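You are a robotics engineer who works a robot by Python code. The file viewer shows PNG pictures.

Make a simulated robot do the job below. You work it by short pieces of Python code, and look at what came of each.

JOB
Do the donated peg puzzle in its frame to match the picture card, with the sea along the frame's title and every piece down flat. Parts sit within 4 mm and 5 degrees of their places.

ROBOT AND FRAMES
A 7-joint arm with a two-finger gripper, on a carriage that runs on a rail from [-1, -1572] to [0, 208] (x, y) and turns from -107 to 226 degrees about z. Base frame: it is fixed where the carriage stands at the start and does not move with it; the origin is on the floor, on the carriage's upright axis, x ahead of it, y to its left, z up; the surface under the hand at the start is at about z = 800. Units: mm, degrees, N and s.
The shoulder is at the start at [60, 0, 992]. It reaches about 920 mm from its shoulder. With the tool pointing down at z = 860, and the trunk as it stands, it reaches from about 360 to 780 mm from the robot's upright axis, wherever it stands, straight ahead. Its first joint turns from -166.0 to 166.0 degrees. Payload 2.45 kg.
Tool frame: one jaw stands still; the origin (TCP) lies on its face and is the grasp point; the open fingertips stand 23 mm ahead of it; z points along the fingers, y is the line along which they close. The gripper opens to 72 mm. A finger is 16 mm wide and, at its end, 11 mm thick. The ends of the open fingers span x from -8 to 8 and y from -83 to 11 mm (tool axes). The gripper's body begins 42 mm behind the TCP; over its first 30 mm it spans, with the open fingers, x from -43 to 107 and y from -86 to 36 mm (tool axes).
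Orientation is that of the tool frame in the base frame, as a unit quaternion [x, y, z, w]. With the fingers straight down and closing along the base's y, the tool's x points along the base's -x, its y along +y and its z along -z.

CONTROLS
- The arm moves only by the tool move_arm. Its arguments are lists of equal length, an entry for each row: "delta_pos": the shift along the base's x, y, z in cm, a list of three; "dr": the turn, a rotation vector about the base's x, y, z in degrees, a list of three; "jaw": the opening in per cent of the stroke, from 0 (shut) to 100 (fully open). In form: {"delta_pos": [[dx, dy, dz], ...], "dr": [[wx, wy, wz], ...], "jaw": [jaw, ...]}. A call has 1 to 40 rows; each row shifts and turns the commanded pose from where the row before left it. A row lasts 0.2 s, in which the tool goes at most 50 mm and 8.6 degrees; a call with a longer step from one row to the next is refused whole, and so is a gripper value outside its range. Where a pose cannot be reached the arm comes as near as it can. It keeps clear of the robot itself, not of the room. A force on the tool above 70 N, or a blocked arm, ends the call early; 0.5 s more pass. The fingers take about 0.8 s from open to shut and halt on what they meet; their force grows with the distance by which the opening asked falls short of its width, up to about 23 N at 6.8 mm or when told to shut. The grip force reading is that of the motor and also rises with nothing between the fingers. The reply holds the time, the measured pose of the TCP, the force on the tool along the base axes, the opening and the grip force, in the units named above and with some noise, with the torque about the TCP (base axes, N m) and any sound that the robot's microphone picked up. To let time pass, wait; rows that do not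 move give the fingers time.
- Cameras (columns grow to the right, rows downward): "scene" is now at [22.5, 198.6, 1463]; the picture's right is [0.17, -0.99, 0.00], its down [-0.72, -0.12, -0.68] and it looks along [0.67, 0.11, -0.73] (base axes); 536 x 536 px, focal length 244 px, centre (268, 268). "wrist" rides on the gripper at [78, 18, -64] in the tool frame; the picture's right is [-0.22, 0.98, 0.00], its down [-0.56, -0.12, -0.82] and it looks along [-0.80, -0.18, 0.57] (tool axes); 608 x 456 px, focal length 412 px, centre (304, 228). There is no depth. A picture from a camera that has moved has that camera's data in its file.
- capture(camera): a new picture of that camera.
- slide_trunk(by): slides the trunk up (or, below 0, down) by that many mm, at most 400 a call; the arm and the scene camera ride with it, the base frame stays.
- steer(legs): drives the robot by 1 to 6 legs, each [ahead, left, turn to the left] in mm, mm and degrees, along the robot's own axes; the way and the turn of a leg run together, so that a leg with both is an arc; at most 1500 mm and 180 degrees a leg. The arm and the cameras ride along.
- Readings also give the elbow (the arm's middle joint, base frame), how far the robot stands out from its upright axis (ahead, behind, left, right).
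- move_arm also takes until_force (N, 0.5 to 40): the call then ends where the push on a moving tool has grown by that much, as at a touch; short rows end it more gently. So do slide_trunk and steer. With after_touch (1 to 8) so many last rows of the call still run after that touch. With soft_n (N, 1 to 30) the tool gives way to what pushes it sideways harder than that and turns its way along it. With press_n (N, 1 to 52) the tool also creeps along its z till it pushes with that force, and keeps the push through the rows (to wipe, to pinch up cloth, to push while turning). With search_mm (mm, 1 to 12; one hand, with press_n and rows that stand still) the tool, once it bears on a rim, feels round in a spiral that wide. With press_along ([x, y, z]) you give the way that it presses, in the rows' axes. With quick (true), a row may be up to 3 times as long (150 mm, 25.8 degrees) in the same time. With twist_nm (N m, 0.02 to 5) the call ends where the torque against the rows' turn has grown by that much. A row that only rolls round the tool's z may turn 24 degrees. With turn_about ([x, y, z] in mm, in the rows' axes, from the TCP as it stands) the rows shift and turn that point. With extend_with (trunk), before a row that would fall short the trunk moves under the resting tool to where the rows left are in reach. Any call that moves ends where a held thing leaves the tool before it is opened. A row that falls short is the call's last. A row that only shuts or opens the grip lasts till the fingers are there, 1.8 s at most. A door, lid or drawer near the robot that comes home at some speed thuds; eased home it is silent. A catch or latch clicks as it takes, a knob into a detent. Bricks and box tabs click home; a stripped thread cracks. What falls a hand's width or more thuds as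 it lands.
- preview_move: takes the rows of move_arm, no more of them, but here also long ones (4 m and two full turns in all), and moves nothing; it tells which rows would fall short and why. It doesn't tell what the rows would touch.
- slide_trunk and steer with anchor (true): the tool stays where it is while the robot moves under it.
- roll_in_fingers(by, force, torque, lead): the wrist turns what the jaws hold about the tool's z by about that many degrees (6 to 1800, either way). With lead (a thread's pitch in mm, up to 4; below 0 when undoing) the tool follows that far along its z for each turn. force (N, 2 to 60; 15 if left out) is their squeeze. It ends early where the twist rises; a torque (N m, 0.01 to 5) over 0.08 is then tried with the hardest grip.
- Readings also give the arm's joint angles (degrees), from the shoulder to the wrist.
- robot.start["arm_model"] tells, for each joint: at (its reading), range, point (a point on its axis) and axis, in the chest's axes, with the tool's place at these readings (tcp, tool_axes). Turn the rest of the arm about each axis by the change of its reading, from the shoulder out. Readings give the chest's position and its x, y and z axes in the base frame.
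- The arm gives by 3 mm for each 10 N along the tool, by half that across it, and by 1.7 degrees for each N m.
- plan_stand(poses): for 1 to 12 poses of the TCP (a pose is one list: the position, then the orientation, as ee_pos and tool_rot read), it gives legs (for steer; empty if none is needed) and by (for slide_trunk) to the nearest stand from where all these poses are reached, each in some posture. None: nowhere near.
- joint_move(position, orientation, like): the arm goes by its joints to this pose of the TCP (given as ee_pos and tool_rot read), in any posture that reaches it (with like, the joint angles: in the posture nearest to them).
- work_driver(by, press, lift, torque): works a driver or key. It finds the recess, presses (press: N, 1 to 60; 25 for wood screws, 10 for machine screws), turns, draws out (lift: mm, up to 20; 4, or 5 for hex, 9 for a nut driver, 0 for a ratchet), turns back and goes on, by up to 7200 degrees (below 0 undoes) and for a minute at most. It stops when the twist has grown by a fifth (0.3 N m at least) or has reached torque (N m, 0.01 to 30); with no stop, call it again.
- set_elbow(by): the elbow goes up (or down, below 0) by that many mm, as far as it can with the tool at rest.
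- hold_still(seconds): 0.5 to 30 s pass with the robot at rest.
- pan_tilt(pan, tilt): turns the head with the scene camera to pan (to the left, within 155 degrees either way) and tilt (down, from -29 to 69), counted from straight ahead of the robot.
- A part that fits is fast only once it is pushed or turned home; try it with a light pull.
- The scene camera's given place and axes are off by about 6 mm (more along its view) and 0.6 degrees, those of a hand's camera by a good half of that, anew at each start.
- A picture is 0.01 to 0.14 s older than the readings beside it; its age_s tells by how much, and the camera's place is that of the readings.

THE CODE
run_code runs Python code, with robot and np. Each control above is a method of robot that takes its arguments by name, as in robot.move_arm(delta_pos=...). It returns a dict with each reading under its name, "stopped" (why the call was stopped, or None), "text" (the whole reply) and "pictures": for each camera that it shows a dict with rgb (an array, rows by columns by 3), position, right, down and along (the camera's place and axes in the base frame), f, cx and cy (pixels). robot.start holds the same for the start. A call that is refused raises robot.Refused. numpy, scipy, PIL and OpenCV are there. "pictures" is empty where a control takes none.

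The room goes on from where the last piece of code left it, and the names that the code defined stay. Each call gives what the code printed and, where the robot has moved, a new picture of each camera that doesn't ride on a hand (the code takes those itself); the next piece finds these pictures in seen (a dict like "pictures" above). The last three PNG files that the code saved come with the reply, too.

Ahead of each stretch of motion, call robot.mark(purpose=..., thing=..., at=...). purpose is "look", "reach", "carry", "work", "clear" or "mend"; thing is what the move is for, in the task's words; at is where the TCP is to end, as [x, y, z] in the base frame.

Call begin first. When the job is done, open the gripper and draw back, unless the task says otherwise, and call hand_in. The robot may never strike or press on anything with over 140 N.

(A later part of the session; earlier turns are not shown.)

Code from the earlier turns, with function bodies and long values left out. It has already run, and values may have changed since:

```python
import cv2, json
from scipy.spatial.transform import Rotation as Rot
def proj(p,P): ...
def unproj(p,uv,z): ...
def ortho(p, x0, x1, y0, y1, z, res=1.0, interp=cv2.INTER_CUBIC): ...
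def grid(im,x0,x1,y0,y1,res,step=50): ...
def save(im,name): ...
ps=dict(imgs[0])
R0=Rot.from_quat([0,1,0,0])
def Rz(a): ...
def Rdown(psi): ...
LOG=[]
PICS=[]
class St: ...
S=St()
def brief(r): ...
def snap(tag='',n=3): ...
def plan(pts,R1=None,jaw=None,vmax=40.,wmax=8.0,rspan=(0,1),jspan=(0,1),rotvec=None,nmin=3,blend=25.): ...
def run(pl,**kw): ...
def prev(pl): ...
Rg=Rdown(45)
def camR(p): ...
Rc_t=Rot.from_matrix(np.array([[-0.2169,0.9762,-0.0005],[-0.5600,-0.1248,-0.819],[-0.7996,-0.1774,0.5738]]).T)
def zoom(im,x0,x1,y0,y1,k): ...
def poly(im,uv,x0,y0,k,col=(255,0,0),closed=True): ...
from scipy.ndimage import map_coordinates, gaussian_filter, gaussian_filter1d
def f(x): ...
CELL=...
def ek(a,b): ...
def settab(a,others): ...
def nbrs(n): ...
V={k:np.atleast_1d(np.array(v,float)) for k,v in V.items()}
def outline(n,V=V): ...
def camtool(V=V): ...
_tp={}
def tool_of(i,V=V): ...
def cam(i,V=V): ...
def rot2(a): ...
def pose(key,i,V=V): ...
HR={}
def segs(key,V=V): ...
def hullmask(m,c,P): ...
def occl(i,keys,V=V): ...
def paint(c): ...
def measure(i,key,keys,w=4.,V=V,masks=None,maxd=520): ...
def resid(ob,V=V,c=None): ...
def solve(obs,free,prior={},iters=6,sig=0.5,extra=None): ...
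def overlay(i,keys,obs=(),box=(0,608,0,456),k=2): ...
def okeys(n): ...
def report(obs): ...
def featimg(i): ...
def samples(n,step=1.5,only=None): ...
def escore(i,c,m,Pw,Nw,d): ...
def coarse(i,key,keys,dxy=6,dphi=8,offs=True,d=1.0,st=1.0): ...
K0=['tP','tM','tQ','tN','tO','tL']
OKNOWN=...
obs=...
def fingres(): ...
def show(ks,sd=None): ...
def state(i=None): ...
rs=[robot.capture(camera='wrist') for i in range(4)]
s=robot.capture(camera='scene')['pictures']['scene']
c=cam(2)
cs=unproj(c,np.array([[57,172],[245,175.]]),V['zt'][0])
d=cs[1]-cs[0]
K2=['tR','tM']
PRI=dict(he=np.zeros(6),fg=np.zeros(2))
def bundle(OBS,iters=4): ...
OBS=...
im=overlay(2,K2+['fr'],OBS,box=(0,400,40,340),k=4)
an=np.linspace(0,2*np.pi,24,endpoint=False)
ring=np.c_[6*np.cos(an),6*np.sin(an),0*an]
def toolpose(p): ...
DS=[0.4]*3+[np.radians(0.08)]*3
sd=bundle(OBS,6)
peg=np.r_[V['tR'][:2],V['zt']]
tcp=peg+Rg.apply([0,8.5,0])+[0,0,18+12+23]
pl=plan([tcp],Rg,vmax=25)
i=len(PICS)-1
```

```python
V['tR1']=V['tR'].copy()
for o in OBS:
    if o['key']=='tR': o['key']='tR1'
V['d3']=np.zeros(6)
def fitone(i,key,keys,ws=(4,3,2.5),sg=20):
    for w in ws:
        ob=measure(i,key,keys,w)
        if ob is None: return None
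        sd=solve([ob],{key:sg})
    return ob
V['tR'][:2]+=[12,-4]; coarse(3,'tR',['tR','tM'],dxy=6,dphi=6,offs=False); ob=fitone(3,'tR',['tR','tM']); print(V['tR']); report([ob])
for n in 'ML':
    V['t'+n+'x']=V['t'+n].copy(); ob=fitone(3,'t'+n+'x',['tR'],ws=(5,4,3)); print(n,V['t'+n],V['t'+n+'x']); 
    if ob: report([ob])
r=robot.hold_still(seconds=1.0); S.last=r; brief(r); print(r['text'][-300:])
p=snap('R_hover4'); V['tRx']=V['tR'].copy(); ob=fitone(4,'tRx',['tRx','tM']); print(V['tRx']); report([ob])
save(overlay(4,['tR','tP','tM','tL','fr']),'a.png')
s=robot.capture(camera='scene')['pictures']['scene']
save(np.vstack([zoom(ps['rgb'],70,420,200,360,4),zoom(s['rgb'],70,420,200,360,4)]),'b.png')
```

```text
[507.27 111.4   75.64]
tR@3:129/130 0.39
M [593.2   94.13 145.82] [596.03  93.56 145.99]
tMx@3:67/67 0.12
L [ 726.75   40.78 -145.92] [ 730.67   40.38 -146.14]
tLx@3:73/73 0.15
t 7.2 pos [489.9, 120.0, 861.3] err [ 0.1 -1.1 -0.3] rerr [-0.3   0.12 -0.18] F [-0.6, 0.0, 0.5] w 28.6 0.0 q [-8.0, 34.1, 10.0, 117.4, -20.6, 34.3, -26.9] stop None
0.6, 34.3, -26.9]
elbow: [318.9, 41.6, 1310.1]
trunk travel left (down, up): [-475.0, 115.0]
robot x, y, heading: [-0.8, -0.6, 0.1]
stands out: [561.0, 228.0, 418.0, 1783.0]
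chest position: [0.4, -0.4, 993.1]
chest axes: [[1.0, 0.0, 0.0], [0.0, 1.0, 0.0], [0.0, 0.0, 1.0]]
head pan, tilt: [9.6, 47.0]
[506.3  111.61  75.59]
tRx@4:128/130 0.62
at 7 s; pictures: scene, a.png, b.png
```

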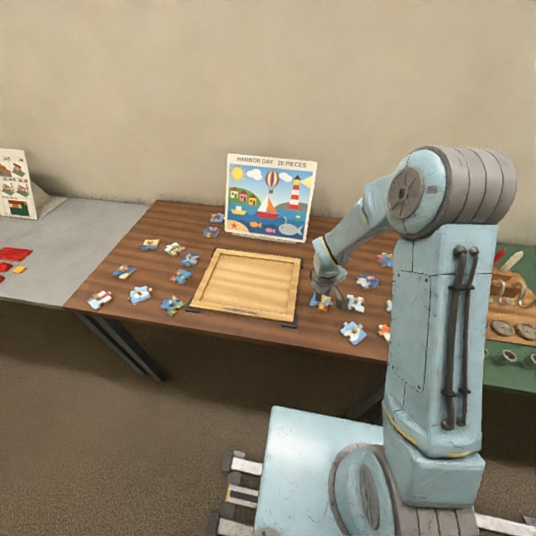

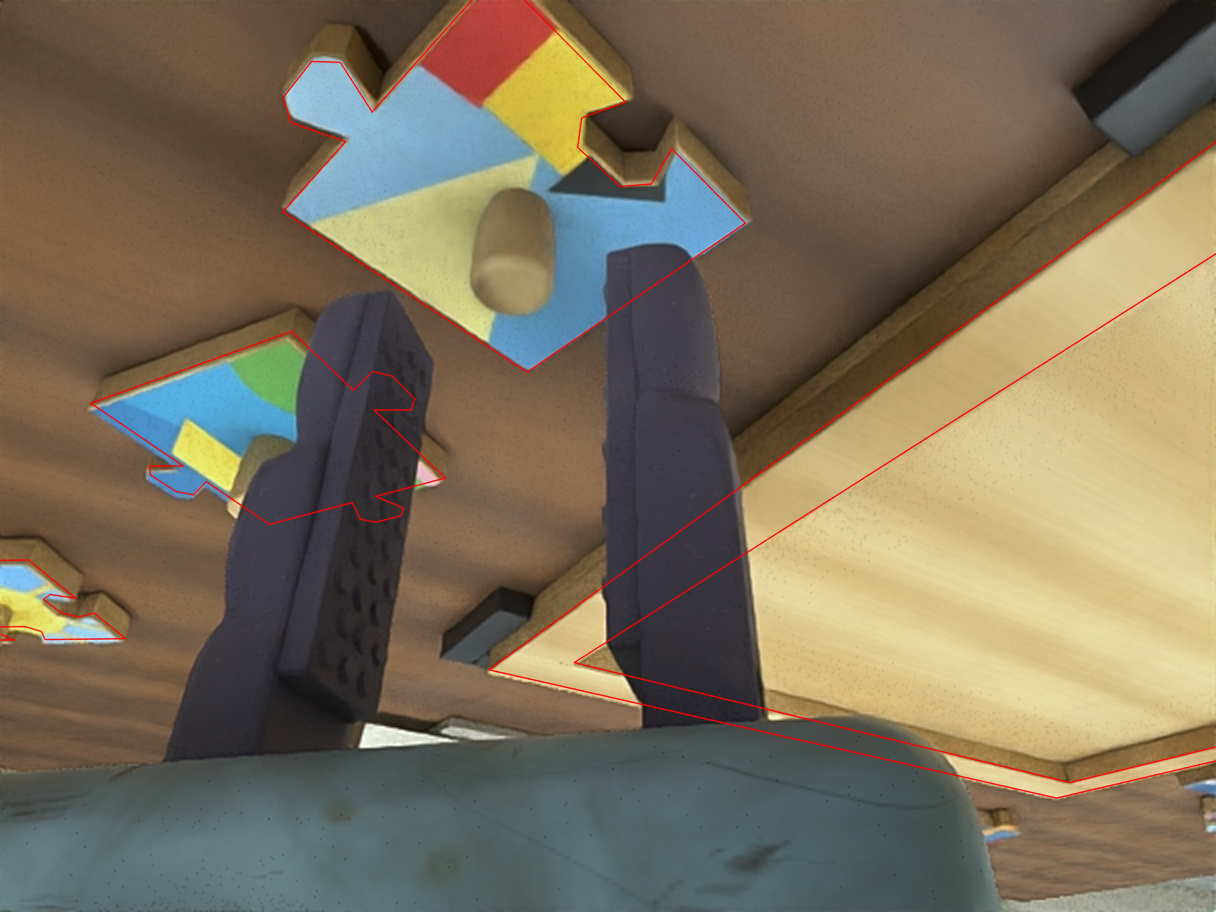

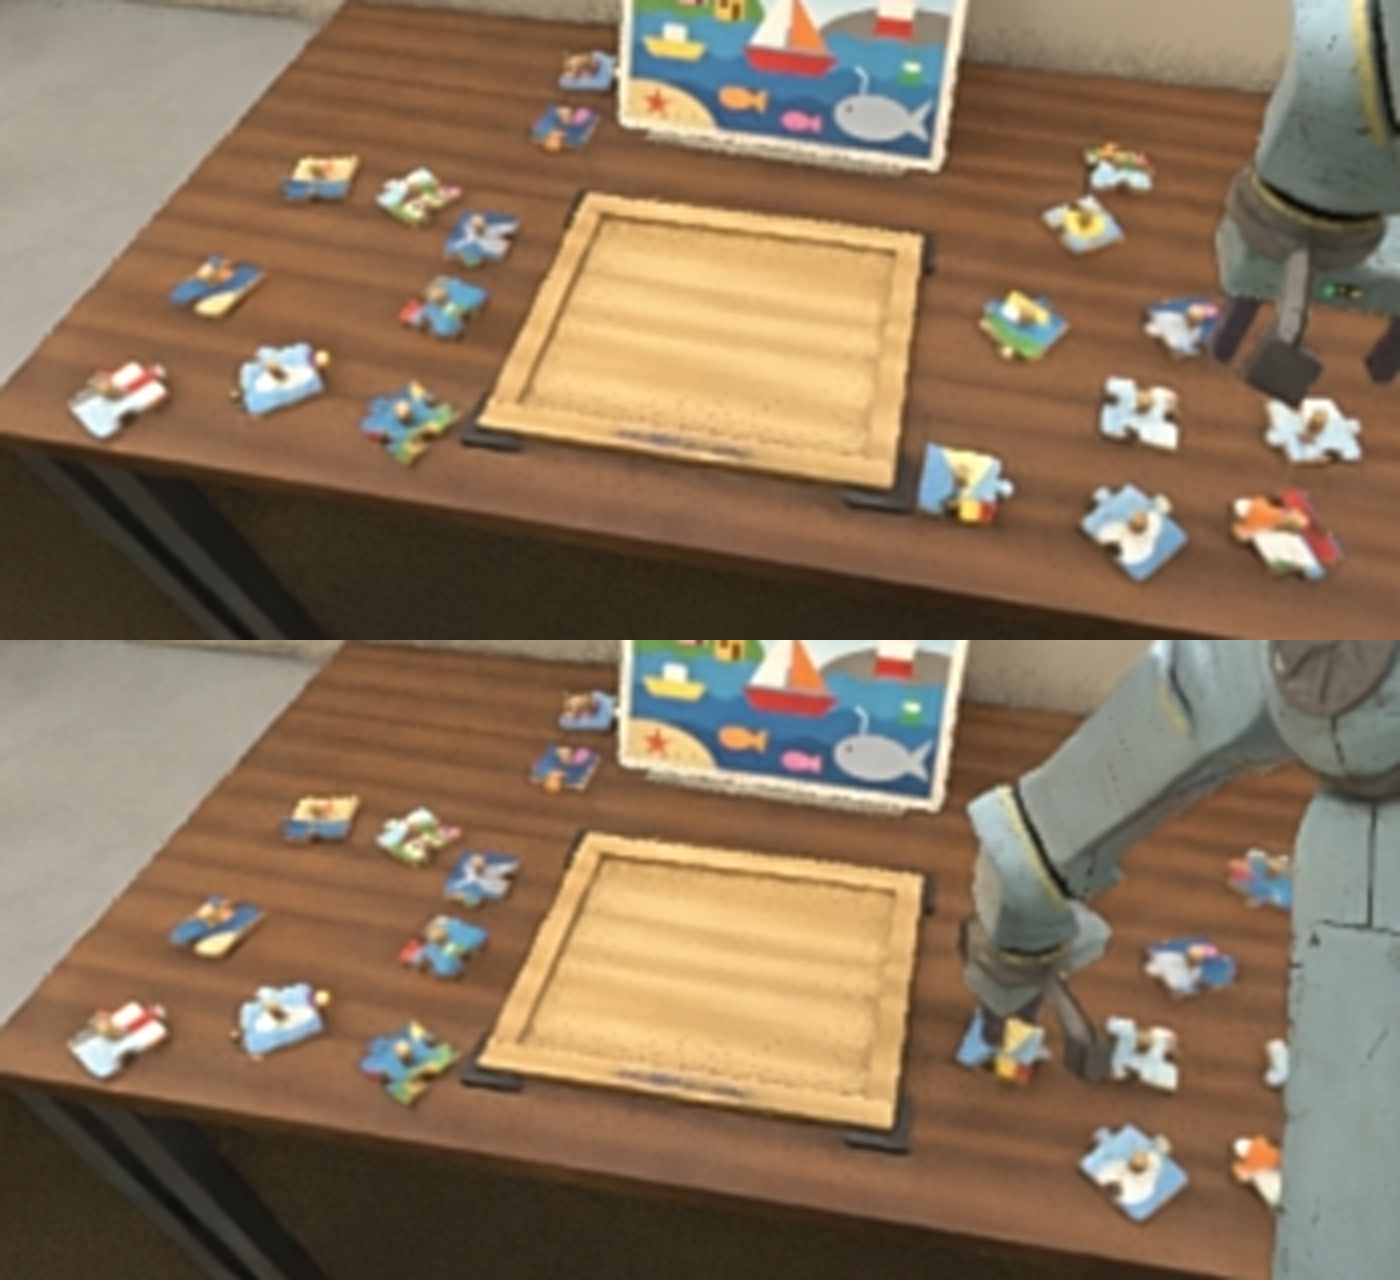

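```python
V['d4']=np.zeros(6); K4=['tR','tM','tL']
for w in (4,3,2.5):
    OBS=[o for o in OBS if o['i']!=4]+[o for o in [measure(4,k,K4,w) for k in K4+['fr']] if o]
    sd=bundle(OBS)
report(OBS); show(['he','fg','zt','a','tab','soc','fr','fd','tR','tM','d0','d1','d2','d4'],sd)
save(overlay(4,K4+['fr'],OBS,box=(100,420,0,220),k=5),'a.png')
t,Rt=tool_of(4); print(Rt.inv().apply(np.r_[V['tR'][:2],V['zt']]-t))
```

```text
tP@0:169/170 0.11 tM@0:165/169 0.12 tQ@0:180/180 0.13 tN@0:95/98 0.11 tO@0:70/70 0.16 tL@0:75/75 0.13 tP@1:90/90 0.13 tM@1:50/50 0.17 tR0@1:135/135 0.18 tL@1:114/114 0.13 fr@0:93/99 0.14 fr@1:293/300 0.14 tR1@2:104/104 0.25 tM@2:72/73 0.14 fr@2:204/212 0.17 tR@4:128/128 0.28 tM@4:68/68 0.21 tL@4:72/72 0.18 fr@4:129/144 0.18
he [-0.72 -1.85  2.75  0.75  0.06  0.05] [0.46 0.34 0.49 0.   0.   0.  ]
fg [0.76 0.61] [0.2  0.16]
zt [808.96] [0.76]
a [27.54] [0.09]
tab [ 3.75  6.85  7.54  4.07 10.24] [0.22 0.3  0.6  0.81 0.1 ]
soc [ 5.34  8.07  6.58  4.98 10.47] [0.24 0.23 0.41 0.44 0.1 ]
fr [545.37 351.78  -0.22 815.2 ] [1.13 1.14 0.16 0.8 ]
fd [112.37 140.64  21.62   9.  ] [0.37 0.62 0.11 0.  ]
tR [505.33 111.41  75.44] [0.7  0.35 0.22]
tM [593.37  94.01 145.82] [0.92 0.49 0.25]
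d0 [-0.16 -0.14  0.08 -0.03  0.04 -0.  ] [0.33 0.35 0.36 0.   0.   0.  ]
d1 [ 0.33  0.14  0.11 -0.02  0.   -0.  ] [0.25 0.26 0.25 0.   0.   0.  ]
d2 [ 0.14 -0.02  0.41 -0.   -0.02 -0.  ] [0.26 0.26 0.28 0.   0.   0.  ]
d4 [-0.32  0.02 -0.59  0.05  0.04  0.02] [0.3  0.29 0.27 0.   0.   0.  ]
[ -5.35 -17.15  51.74]
at 7 s; pictures: a.png
```

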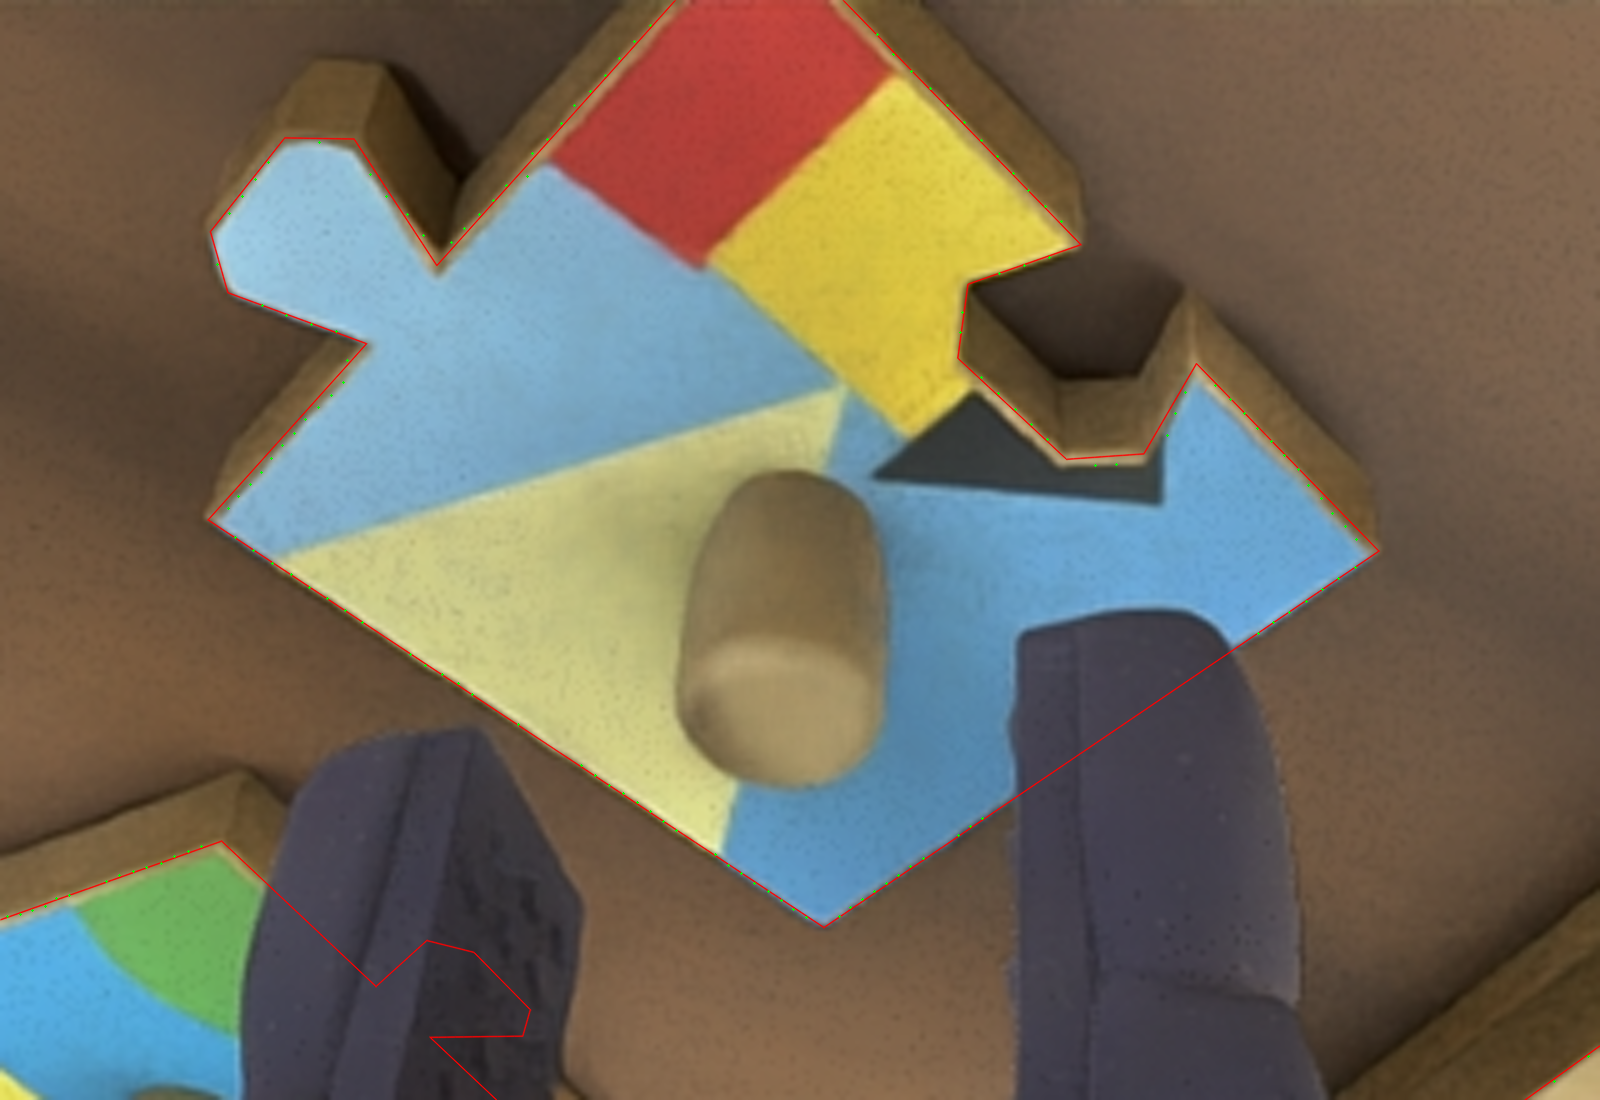

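```python
def pad(pl,n=1,jaw=None):
    rows,X,R,j=pl; j=j if jaw is None else jaw
    rows={k:list(v) for k,v in rows.items()}
    rows['delta_pos']+=[[0,0,0]]*n; rows['dr']+=[[0,0,0]]*n; rows['jaw']+=[float(j)]*n
    return rows,X,R,float(j)
t,Rt=tool_of(4)
peg=np.r_[V['tR'][:2],V['zt']]
goal=peg-Rt.apply([0,-7.8,26.5])
tgt=S.pos+(goal-t); print(tgt)
pl=plan([np.r_[tgt[:2],tgt[2]+14],tgt],vmax=10,blend=8)
robot.mark(purpose='reach',thing='puzzle piece with the lighthouse lamp',at=goal.tolist())
r=run(pad(pl,1))
p=snap('R_pre',1); i=len(PICS)-1
V['tRx']=V['tR'].copy(); ob=fitone(i,'tRx',['tRx'],ws=(6,4,3)); report([ob]); t,Rt=tool_of(i); rel=Rt.inv().apply(np.r_[V['tRx'][:2],V['zt']]-t); print(rel)
if abs(rel[0])<2.5 and abs(rel[1]+7.8)<2.5:
    r=run(pad((dict(delta_pos=[],dr=[],jaw=[]),S.pos,S.R,S.jaw),1,0.))
    print(r['text'][:200])
    p=snap('R_grip'); i=len(PICS)-1
save(overlay(i,['tR','fr']),'a.png')
```

```text
[500.13 118.12 836.34]
t 8.3 pos [500.5, 117.4, 835.6] err [ 0.4 -0.7 -0.7] rerr [-0.3   0.12 -0.18] F [0.5, -0.2, -0.2] w 28.6 0.0 q [-8.1, 37.9, 9.2, 115.9, -20.8, 31.7, -26.2] stop None
tRx@5:119/120 0.22
[ 0.59 -7.95 26.65]
t 9.1 pos [500.3, 117.4, 835.6] err [ 0.2 -0.7 -0.7] rerr [-0.3   0.12 -0.18] F [-0.1, 0.7, -0.3] w 11.5 22.9 q [-8.1, 37.9, 9.1, 115.9, -20.8, 31.7, -26.1] stop None
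time: 9.1
ee_pos: [500.3, 117.4, 835.6]
tool_rot: [-0.381, 0.924, -0.002, -0.002]
force: [-0.1, 0.7, -0.3]
mean force: [-0.16, 0.01, -0.1]
ft_torque: [-0.02, -0.04, 0.02]
gripper_width: 11.5
grip_forc
at 9 s; pictures: scene, a.png
```

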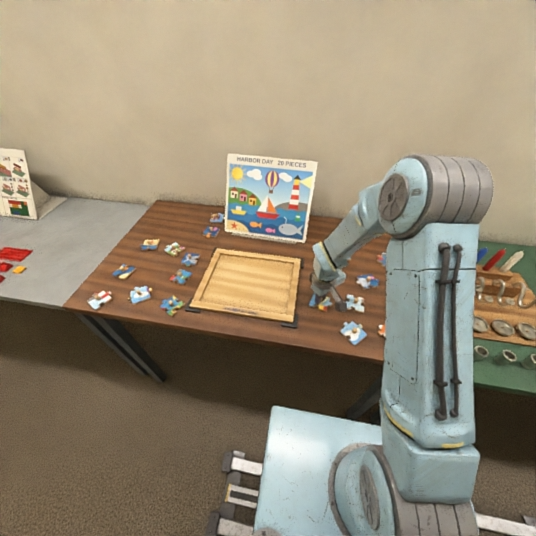

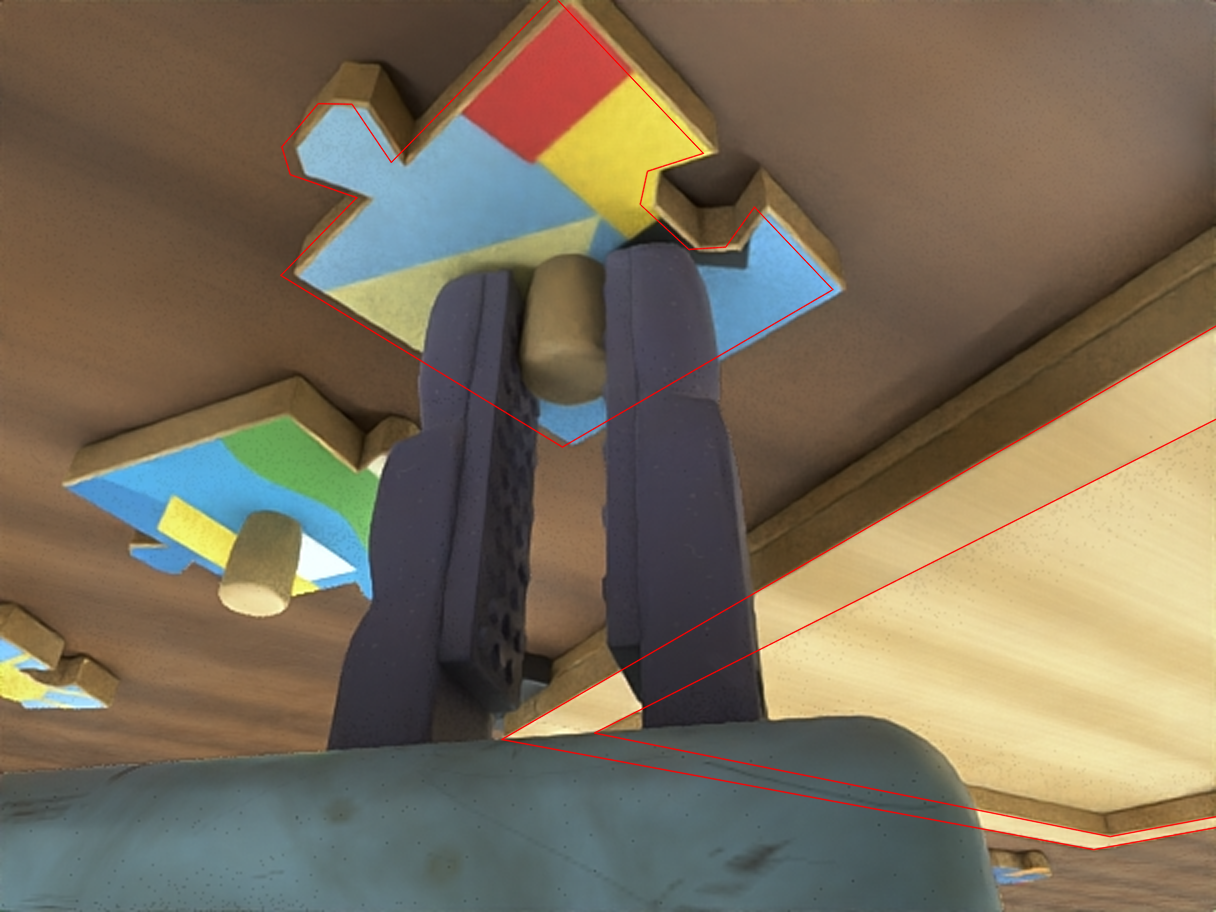

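```python
PITCH=56.
def cellpose(n):
    r,c=CELL[n]; o,R=pose('fr',0); return o+R@np.array([(1.5-r)*PITCH,(2-c)*PITCH,V['dzp'][0]]),Rot.from_matrix(R)
ONT=['tM','tP','tQ','tN','tO','tL']; INF=[]
HSG=[3,3,2,1.0,1.0,10]
def inithand(n,i,src=None):
    t,Rt=tool_of(i); o,R=pose(src or 't'+n,i); k='h'+n
    HR[k]=Rt.inv()*Rot.from_matrix(R); v=Rt.inv().apply(o-t); v[1]=-PICS[i]['jaw']/2-0.3; V[k]=np.r_[v,0,0,0]
    x0=V[k].copy(); coarse(i,k,[k],dxy=2,dphi=4.5,offs=True,d=0.7,st=0.7)
    return fithand(n,i,x0)
def fithand(n,i,x0=None,ws=(4,3,2.5)):
    k='h'+n; x0=V[k].copy() if x0 is None else x0
    for w in ws:
        ob=measure(i,k,[k],w); fr={k:HSG}; fr.update({x:(0.05 if x[1:] in OKNOWN else 3) for x in okeys(n)})
        sd=solve([ob],fr,{k:x0})
    report([ob]); print(k,V[k],'sd',sd[k]); return ob
def toolfor(n,o,R):
    k='h'+n; Rh=HR[k]*Rot.from_rotvec(np.radians(V[k][3:6])); Rt=R*Rh.inv()
    return o-Rt.apply(V[k][:3]),Rt
i=len(PICS)-1
ob=inithand('R',i,'tRx')
o,R=cellpose('R'); t,Rt=toolfor('R',o+[0,0,13],R); print(o,t,(Rt*R0.inv()).as_rotvec(degrees=True))
ta,Ra=tool_of(i); eR=Ra*S.R.inv(); Rcmd=eR.inv()*Rt; tcmd=t+[0,0,0.5]
pl=plan([S.pos+[0,0,55],np.r_[tcmd[:2],S.pos[2]+58],tcmd],Rcmd,rspan=(0.15,0.85),blend=25,vmax=35)
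prev(pl)
robot.mark(purpose='carry',thing='puzzle piece with the lighthouse lamp',at=(t-[0,0,13]).tolist())
r=run(pad(pl,2)); p=snap('R_above'); i=len(PICS)-1
ob=fithand('R',i)
save(overlay(i,['hR','fr'],[ob]),'a.png')
```

```text
hR@6:111/114 0.28
hR [ 0.11 -5.71 26.67  0.24  0.71 -0.2 ] sd [0.15 0.06 0.19 0.25 0.25 0.14]
[628.94 239.46 815.2 ] [631.75 244.39 854.88] [ -0.05  -0.46 -30.61]
16 rows: every row is in reach
t 12.8 pos [631.8, 244.9, 855.8] err [0.1 0.5 0.4] rerr [-0.1   0.1   0.09] F [0.0, 0.3, 0.6] w 11.5 22.6 q [-28.1, 52.4, -8.8, 76.8, -7.1, 59.6, 31.5] stop None
hR@7:111/113 0.18
hR [-0.76 -6.31 27.49  0.49  0.17  0.17] sd [0.14 0.06 0.19 0.23 0.23 0.12]
at 13 s; pictures: scene, a.png
```

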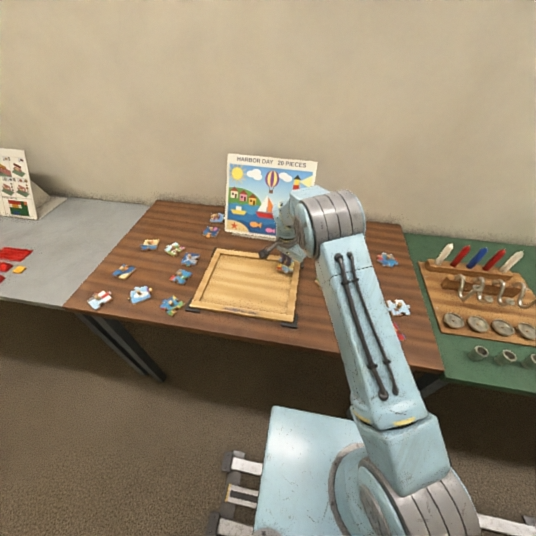

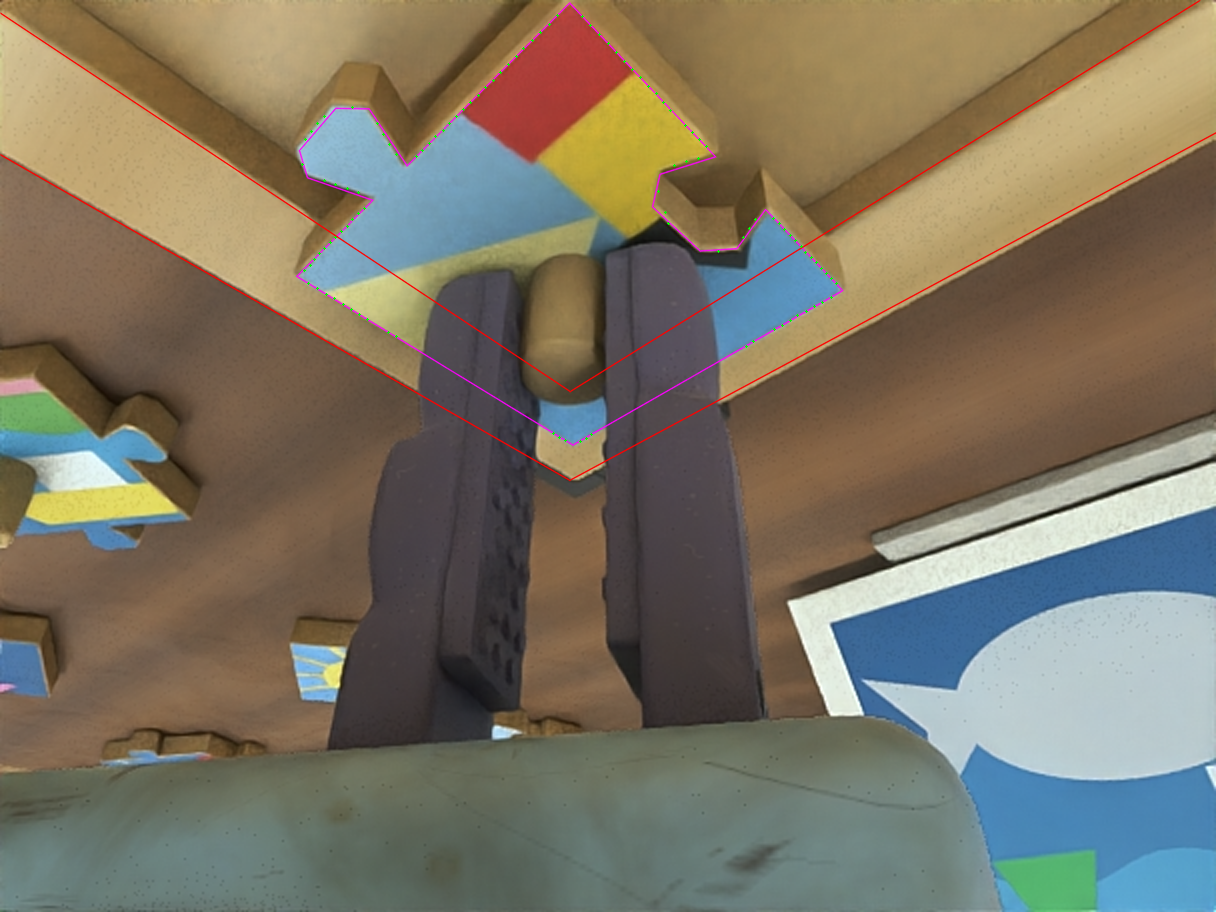

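```python
WD=np.array([0.72,0.58,0.38]); WD/=np.linalg.norm(WD)
def measure(i,key,keys,w=4.,V=V,masks=None,maxd=520):
    c=cam(i,V); o,R=pose(key,i,V); A,B,ok=segs(key,V); si=[]; fr=[]
    if key!='fr' and np.linalg.norm(o-c['position'])>maxd+40: return None
    for j in np.nonzero(ok)[0]:
        L=np.linalg.norm(B[j]-A[j]); st=2.5 if key=='fr' else 1.1; mg=3 if key=='fr' else 1.1
        if L<2*mg+0.5: continue
        n=max(1,int((L-2*mg)/st)); si+=[j]*n; fr+=list((mg+(np.arange(n)+.5)/n*(L-2*mg))/L)
    si=np.array(si); fr=np.array(fr)[:,None]
    P=o+(A[si]*(1-fr)+B[si]*fr)@R.T; T=(B[si]-A[si])@R.T; T/=np.linalg.norm(T,axis=1)[:,None]
    dep=(P-c['position'])@c['along']; good=(dep>20)&(np.linalg.norm(P-c['position'],axis=1)<maxd)
    si,fr,P,T=si[good],fr[good],P[good],T[good]
    if len(si)==0: return None
    uv=proj(c,P); tv=proj(c,P+0.2*T)-uv; tv/=np.linalg.norm(tv,axis=1)[:,None]; nv=np.c_[tv[:,1],-tv[:,0]]
    nv*=np.sign(((proj(c,P+0.2*np.cross(T,R[:,2]))-uv)*nv).sum(1))[:,None]
    ts=np.arange(-w-2.5,w+2.51,0.25); G=uv[:,None]+ts[None,:,None]*nv[:,None]
    good=(uv[:,0]>3)&(uv[:,0]<604)&(uv[:,1]>3)&(uv[:,1]<452)
    if good.sum()==0: return None
    m=(masks or occl(i,keys,V))[0 if key[0]=='h' else 1]
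    si,fr,uv,nv,tv,G=si[good],fr[good],uv[good],nv[good],tv[good],G[good]
    img=PICS[i]['rgb'].astype(np.float32)
    pr=np.mean([cv2.remap(img,(G[...,0]+k*tv[:,0:1]).astype(np.float32),(G[...,1]+k*tv[:,1:2]).astype(np.float32),cv2.INTER_CUBIC,borderMode=cv2.BORDER_REPLICATE) for k in (-1,0,1)],0).clip(0,255)
    mk=cv2.remap(m,G[...,0].astype(np.float32),G[...,1].astype(np.float32),cv2.INTER_NEAREST,borderValue=1)>0
    if key=='fr':
        raw=-gaussian_filter1d(pr,2.5,axis=1,order=1)*4@np.array([.4,.5,.1]); thr=5.0
        lum=np.roll(pr@np.array([.4,.5,.1]),8,1); sc=raw*(lum>120)*(np.roll(paint(pr),8,1)<2.6)
    else:
        ch=pr-(pr@WD)[...,None]*WD
        cin=np.roll(ch,9,1); u=cin/(np.linalg.norm(cin,axis=2,keepdims=True)+1e-6)
        raw=-(gaussian_filter1d(ch,2.5,axis=1,order=1)*4*u).sum(2); thr=6.
        nm=np.linalg.norm(ch,axis=2)
        sc=raw*np.clip((np.roll(nm,9,1)-np.roll(nm,-6,1))/(0.4*np.roll(nm,9,1)+1e-6),0,1)*(np.roll(nm,9,1)>22)
    sc=np.where(mk,0,sc); s2=sc*np.exp(-0.5*(ts/(w*0.9))**2)*(np.abs(ts)<=w)
    j=s2.argmax(1); ar=np.arange(len(j))
    for _ in range(4):
        j=np.clip(j,1,len(ts)-2); j=j+np.where(raw[ar,j+1]>raw[ar,j],1,np.where(raw[ar,j-1]>raw[ar,j],-1,0))
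    j=np.clip(j,1,len(ts)-2)
    a_,b_,c_=raw[ar,j-1],raw[ar,j],raw[ar,j+1]; t=ts[j]+0.25*np.clip(0.5*(a_-c_)/np.minimum(a_-2*b_+c_,-1e-6),-1,1)
    good=(sc[ar,j]>thr)&(np.abs(t)<w)&~mk[:,len(ts)//2]
    if good.sum()<5: return None
    return dict(i=i,key=key,si=si[good],fr=fr[good],nv=nv[good],uv=(uv+t[:,None]*nv)[good],n0=int((~mk[:,len(ts)//2]).sum()))
SEEN={0:K0,1:['tP','tM','tR0','tL'],2:['tR1','tM'],4:['tR','tM','tL'],5:['tR','tM','tL'],7:['hR','tM','tL','tN']}
def measall(i,w,keys=None):
    keys=keys or SEEN[i]; ms=occl(i,keys); V.setdefault('d%d'%i,np.zeros(6))
    return [o for o in [measure(i,k,keys,w,masks=ms) for k in keys+['fr']] if o]
for w in (3,2.5):
    OBS=[o for i in SEEN for o in measall(i,w)]; sd=bundle(OBS)
report(OBS); show(['he','fg','zt','a','tab','soc','fr','fd','tR','hR','tM']+['d%d'%i for i in SEEN],sd)
x=V['hR'].copy(); fithand('R',6); fithand('R',7)
o,R=pose('hR',7); oc,Rc=cellpose('R'); print(o-oc,(Rot.from_matrix(R)*Rc.inv()).as_rotvec(degrees=True))
save(overlay(7,SEEN[7]+['fr'],OBS,box=(100,480,0,260),k=4),'a.png')
```

```text
tP@0:201/203 0.20 tM@0:200/205 0.16 tQ@0:216/218 0.15 tN@0:119/120 0.11 tO@0:72/72 0.10 tL@0:90/90 0.15 fr@0:145/161 0.12 tP@1:109/109 0.16 tM@1:55/56 0.07 tR0@1:152/157 0.22 tL@1:131/132 0.14 fr@1:357/370 0.15 tR1@2:124/124 0.15 tM@2:89/90 0.19 fr@2:323/343 0.15 tR@4:149/155 0.20 tM@4:81/81 0.23 tL@4:86/86 0.24 fr@4:203/232 0.16 tR@5:137/145 0.27 tM@5:81/81 0.28 tL@5:78/78 0.22 fr@5:161/188 0.20 hR@7:132/137 0.14 tM@7:109/109 0.19 tL@7:10/10 0.10 tN@7:56/56 0.18 fr@7:94/94 0.19
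he [-0.7  -1.88  2.71  0.75  0.1   0.06] [0.38 0.26 0.4  0.   0.   0.  ]
fg [0.74 0.62] [0.18 0.16]
zt [808.92] [0.4]
a [27.35] [0.05]
tab [ 3.28  6.69  7.77  4.16 10.55] [0.13 0.27 0.59 0.78 0.06]
soc [ 5.96  8.03  6.51  4.91 10.51] [0.18 0.18 0.37 0.37 0.09]
fr [546.08 353.29  -0.2  814.78] [0.64 0.59 0.12 0.39]
fd [112.71 141.38  21.78   9.  ] [0.19 0.4  0.06 0.  ]
tR [505.77 111.69  75.38] [0.35 0.23 0.13]
hR [-0.23 -6.07 26.81  0.65  0.08  0.22] [0.34 0.21 0.4  0.2  0.2  0.16]
tM [593.93  94.34 145.77] [0.37 0.3  0.17]
d0 [-0.   -0.28  0.06  0.    0.03  0.01] [0.31 0.34 0.32 0.   0.   0.  ]
d1 [ 0.42  0.16  0.13  0.   -0.02  0.01] [0.23 0.25 0.23 0.   0.   0.  ]
d2 [ 0.23  0.08  0.52 -0.02 -0.02  0.01] [0.23 0.23 0.22 0.   0.   0.  ]
d4 [-0.32  0.05 -0.49  0.04  0.03  0.05] [0.21 0.22 0.2  0.   0.   0.  ]
d5 [-0.52 -0.    0.26  0.01  0.02  0.  ] [0.21 0.22 0.21 0.   0.   0.  ]
d7 [ 0.19 -0.   -0.48  0.    0.03 -0.07] [0.34 0.37 0.27 0.   0.   0.  ]
hR@6:133/136 0.16
hR [-0.23 -6.07 26.83  0.48  0.03  0.2 ] sd [0.11 0.06 0.15 0.19 0.19 0.11]
hR@7:131/136 0.14
hR [-0.25 -6.08 26.85  0.59  0.06  0.21] sd [0.11 0.06 0.15 0.19 0.19 0.11]
[-0.34 -1.45 13.66] [ 0.55 -0.7   0.53]
at 13 s; pictures: a.png
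```

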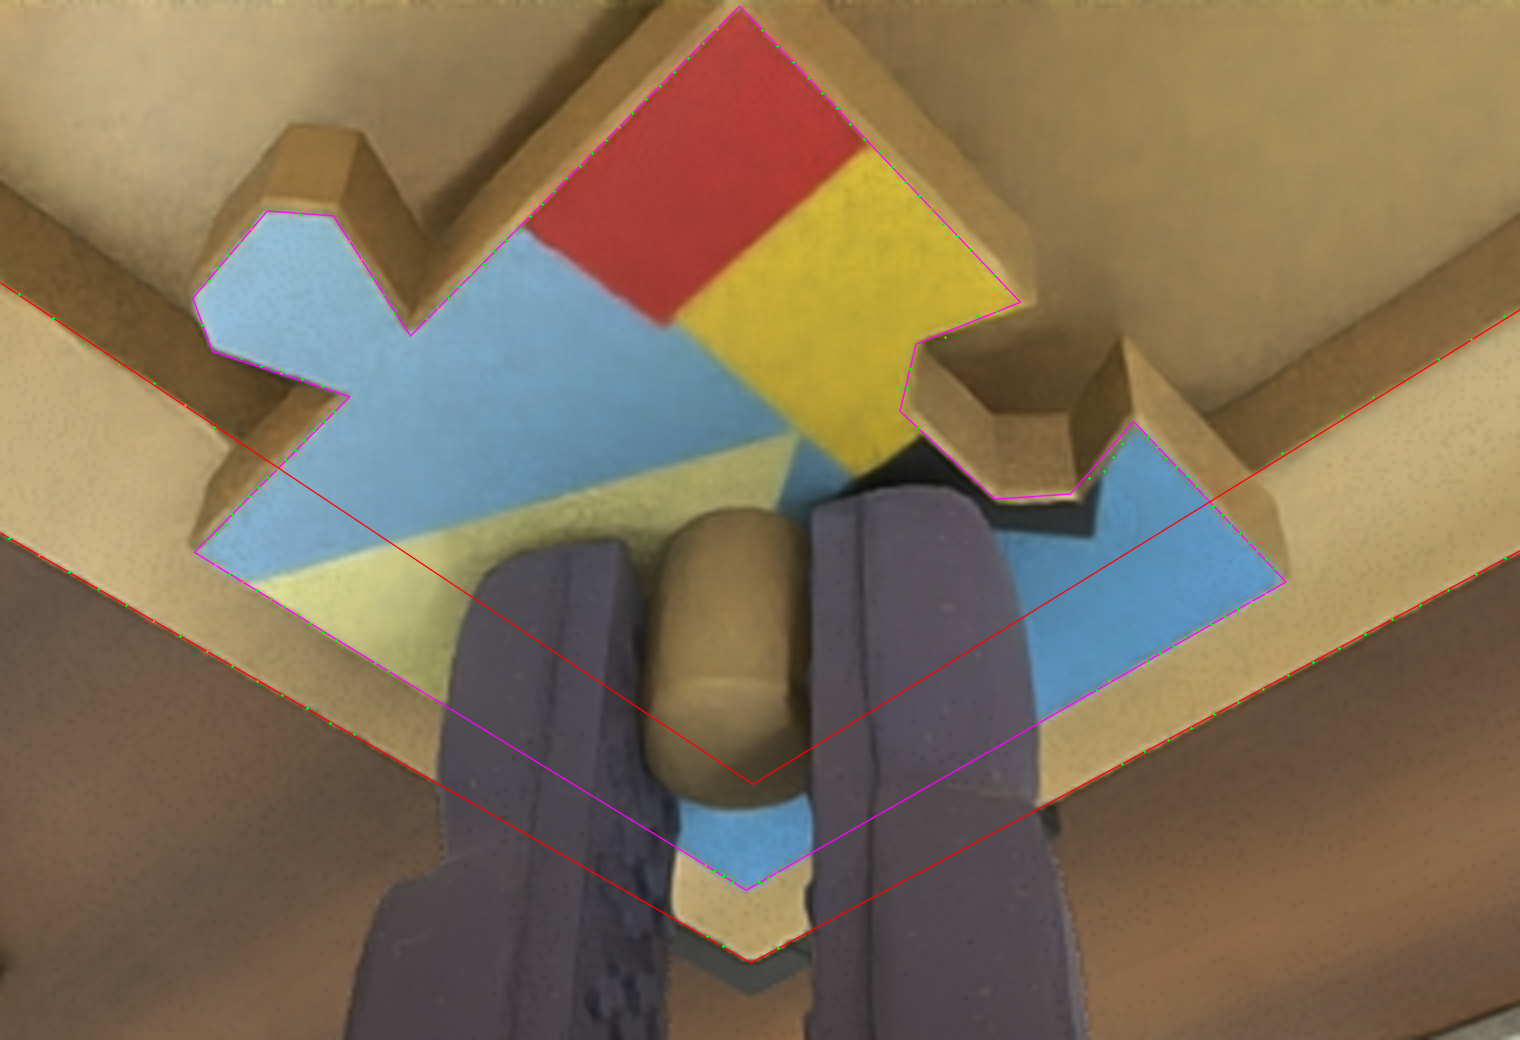

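```python
_fingres=fingres
def fingres(): return np.r_[_fingres(),(V['fd'][1]-V['fd'][0]-28)/0.15]
sd=bundle(OBS); show(['he','zt','a','fr','fd','hR','d7'],sd)
def localize(i,keys,ws=(4,3,2.5)):
    """the picture's own pose from the frame and the placed pieces"""
    V.setdefault('d%d'%i,np.zeros(6))
    for w in ws:
        obs=[o for o in measall(i,w,keys) if o['key'][0]=='f']
        if not obs: return obs
        solve(obs,{'d%d'%i:[1,1,0.6]+[np.radians(0.12)]*3},{'d%d'%i:np.zeros(6)})
    return obs
def herr(n,i,tgt=None):
    o,R=pose('h'+n,i); oc,Rc=tgt or cellpose(n); e=o-oc; er=(Rot.from_matrix(R)*Rc.inv()).as_rotvec(degrees=True)
    print('piece - place',e,'turn',er); return e,er
def correct(n,i,dz,tilt=0.6,tgt=None):
    """command that brings the held piece over its place, dz above it"""
    o,R=pose('h'+n,i); oc,Rc=tgt or cellpose(n); t,Rt=tool_of(i)
    rv=(Rc*Rot.from_matrix(R).inv()).as_rotvec(); rv[:2]*=tilt; dR=Rot.from_rotvec(rv)
    tn=oc+[0,0,dz]-dR.apply(o-t)
    return S.pos+(tn-t), dR*S.R
herr('R',7)
X,Rn=correct('R',7,10.5)
r=run(pad(plan([X],Rn,nmin=2),2)); p=snap('R_above2'); i=len(PICS)-1
fithand('R',i); ob=localize(i,['hR']); report(ob); show(['d%d'%i]); e,er=herr('R',i)
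```

```text
he [-0.77 -1.85  2.79  0.76  0.08  0.03] [0.38 0.26 0.4  0.   0.   0.  ]
zt [808.94] [0.4]
a [27.34] [0.05]
fr [545.9  352.59  -0.16 814.78] [0.63 0.44 0.12 0.39]
fd [112.72 140.81  21.75   9.  ] [0.19 0.23 0.06 0.  ]
hR [-0.24 -6.09 26.85  0.62  0.11  0.22] [0.34 0.21 0.4  0.2  0.2  0.16]
d7 [ 0.17 -0.05 -0.49  0.01  0.03 -0.05] [0.34 0.37 0.27 0.   0.   0.  ]
piece - place [-0.27 -0.85 13.66] turn [ 0.58 -0.64  0.52]
t 13.8 pos [632.1, 244.8, 853.6] err [-0.1 -0.6  1.4] rerr [-0.05 -0.08  0.13] F [0.5, 0.2, -1.3] w 11.5 22.7 q [-28.4, 52.9, -9.1, 76.2, -7.3, 60.2, 32.0] stop None
hR@8:131/136 0.16
hR [-0.27 -6.09 26.89  0.58  0.05  0.24] sd [0.11 0.06 0.15 0.19 0.19 0.11]
fr@8:93/93 0.18
d8 [-0.04  0.43 -0.5  -0.02  0.07 -0.03] 
piece - place [-0.35 -0.65 11.47] turn [ 0.15 -0.38  0.05]
at 14 s; pictures: scene
```

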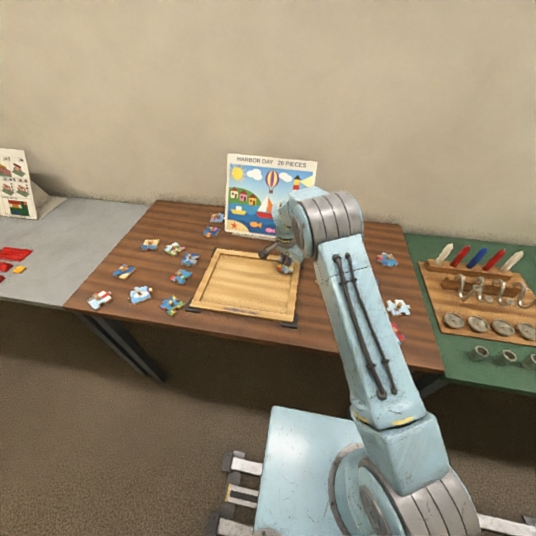

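```python
def steps(dps,drs=None,jaw=None,**kw):
    dps=np.array(dps,float); n=len(dps); drs=np.zeros((n,3)) if drs is None else np.array(drs,float)
    J=[S.jaw]*n if jaw is None else list(jaw)
    r=robot.move_arm(delta_pos=(dps/10).tolist(),dr=drs.tolist(),jaw=[float(j) for j in J],**kw)
    S.pos=S.pos+dps.sum(0)
    for d in drs: S.R=Rot.from_rotvec(d,degrees=True)*S.R
    S.jaw=float(J[-1]); S.last=r; LOG.append(r); brief(r); return r
d=[[0.25,0.65,-0.5],[0,0,-1],[0,0,-1.2],[0,0,-1.5],[0,0,-2],[0,0,-2],[0,0,-1.5],[0,0,-1],[0,0,-1],[0,0,-.8],[0,0,-.8],[0,0,-.6],[0,0,0]]
r=steps(d,until_force=2.5); print(r['text'])
p=snap('R_down'); i=len(PICS)-1
fithand('R',i); ob=localize(i,['hR']); report(ob); show(['d%d'%i]); e,er=herr('R',i)
save(overlay(i,[],box=(50,530,0,300),k=3),'a.png')
```

```text
t 16.4 pos [631.8, 246.3, 841.2] err [-0.7  0.3  2.9] rerr [-0.05 -0.08  0.13] F [-1.3, -0.8, 0.5] w 11.5 22.9 q [-28.3, 53.9, -9.0, 76.2, -6.8, 59.0, 32.4] stop stopped in row 11: the force on the tool changed by as much as was asked; the commanded pose now lies on the row's line, as far along as the tool got
time: 16.4
ee_pos: [631.8, 246.3, 841.2]
tool_rot: [0.266, 0.964, -0.002, 0.003]
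force: [-1.3, -0.8, 0.5]
ft_torque: [-0.02, 0.0, 0.0]
gripper_width: 11.5
grip_force: 22.9
joint angles: [-28.3, 53.9, -9.0, 76.2, -6.8, 59.0, 32.4]
elbow: [372.1, 159.4, 1198.7]
joints allow a turn about the tool's z of: [220.0, -230.0]
trunk travel left (down, up): [-475.0, 115.0]
robot x, y, heading: [-0.8, -0.6, 0.1]
stands out: [689.0, 228.0, 418.0, 1783.0]
chest position: [0.4, -0.4, 993.1]
chest axes: [[1.0, 0.0, 0.0], [0.0, 1.0, 0.0], [0.0, 0.0, 1.0]]
head pan, tilt: [9.6, 47.0]
stopped in row 11: the force on the tool changed by as much as was asked; the commanded pose now lies on the row's line, as far along as the tool got
hR@9:130/136 0.16
hR [-0.26 -6.16 26.94  0.53  0.44  0.17] sd [0.11 0.06 0.15 0.19 0.19 0.11]
fr@9:90/92 0.17
d9 [ 1.27 -0.14 -0.1   0.01  0.03 -0.05] 
piece - place [ 0.64  0.25 -0.6 ] turn [ 0.16 -0.02 -0.06]
at 16 s; pictures: scene, a.png
```

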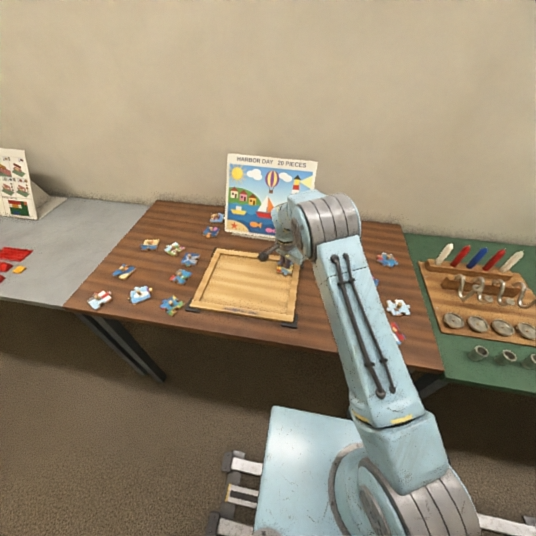

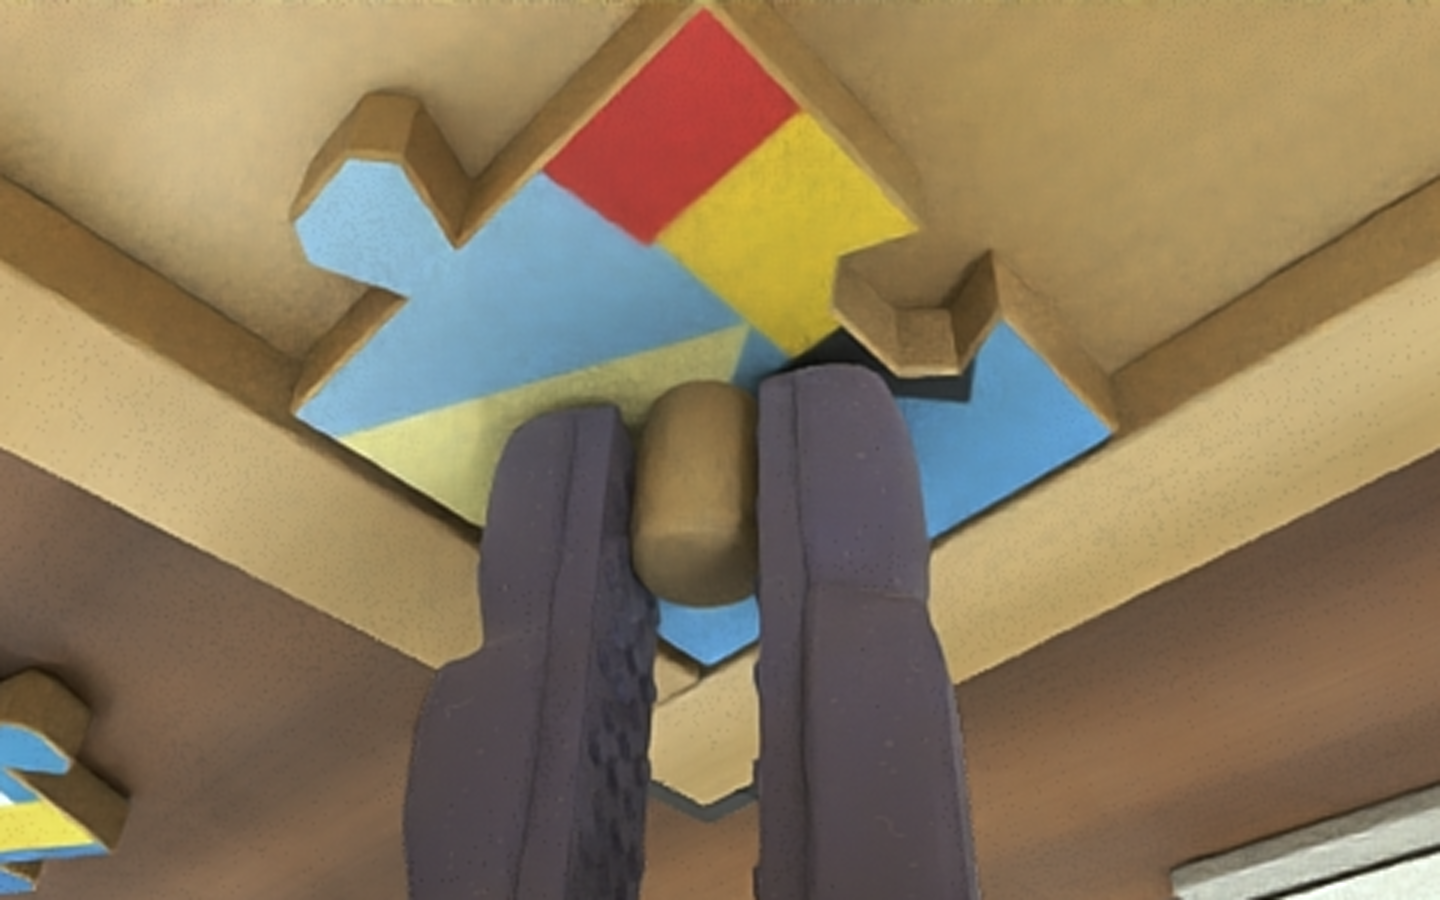

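```python
S.pos[2]=S.last['ee_pos'][2]
o,R=pose('hR',9); V['fR']=np.array([o[0],o[1],np.degrees(np.arctan2(R[1,0],R[0,0]))]); V['dzp'][:]=-0.5; INF=['fR']
# scene camera: fit from frame corners/edges and known pieces
V['ds']=np.zeros(6)
def scam(p,d=None):
    d=V['ds'] if d is None else d
    M=(Rot.from_matrix(camR(p))*Rot.from_rotvec(d[3:])).as_matrix()
    return dict(position=p['position']+camR(p)@d[:3],right=M[:,0],down=M[:,1],along=M[:,2],f=p['f'],cx=267.5,cy=267.5,rgb=p['rgb'])
PICS.append(dict(ps,tag='scene0',scene=True)); IS=len(PICS)-1
_cam=cam; _occl=occl
def cam(i,V=V): return scam(PICS[i],V.get('d%d'%i,V['ds'])) if PICS[i].get('scene') else _cam(i,V)
def occl(i,keys,V=V):
    if PICS[i].get('scene'): z=np.zeros((536,536),np.uint8); return z,z
    return _occl(i,keys,V)
V['d%d'%IS]=np.zeros(6)
for w in (3,2,1.5,1.5):
    ob=[o for o in [measure(IS,k,[],w,maxd=2000) for k in ['fr','tR0','tP','tM','tL','tQ']] if o]
    sd=solve(ob,{'d%d'%IS:[5,5,8]+[np.radians(.6)]*3},{'d%d'%IS:np.zeros(6)},sig=1.0)
report(ob); show(['d%d'%IS],sd); V['ds']=V['d%d'%IS].copy()
a=(340,960,-200,900); im=ortho(cam(IS),*a,809.,0.65)
def drawo(im,a,res,keys,i=0,col=(255,0,0)):
    for k in keys:
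        o,R=pose(k,i); A,B,_=segs(k)
        for p_,q_ in zip(o+A@R.T,o+B@R.T):
            f=lambda P:(int(round((a[3]-P[1])/res*16)),int(round((a[1]-P[0])/res*16)))
            cv2.line(im,f(p_),f(q_),col,1,cv2.LINE_AA,4)
    return im
save(grid(drawo(im,a,0.65,['tR0','tP','tM','tL','tQ','tN','tO']),*a,0.65),'a.png')
a=(340,960,520,880); save(grid(ortho(cam(IS),*a,809.,0.4),*a,0.4,20),'b.png')
```

```text
fr@10:835/858 0.13 tR0@10:165/184 0.25 tP@10:193/208 0.30 tM@10:156/205 0.24 tL@10:171/180 0.42 tQ@10:197/215 0.20
d10 [ 0.38 -1.77  9.6  -0.38 -0.18 -0.25] [2.47 2.4  0.97 0.   0.   0.  ]
at 16 s; pictures: a.png, b.png
```

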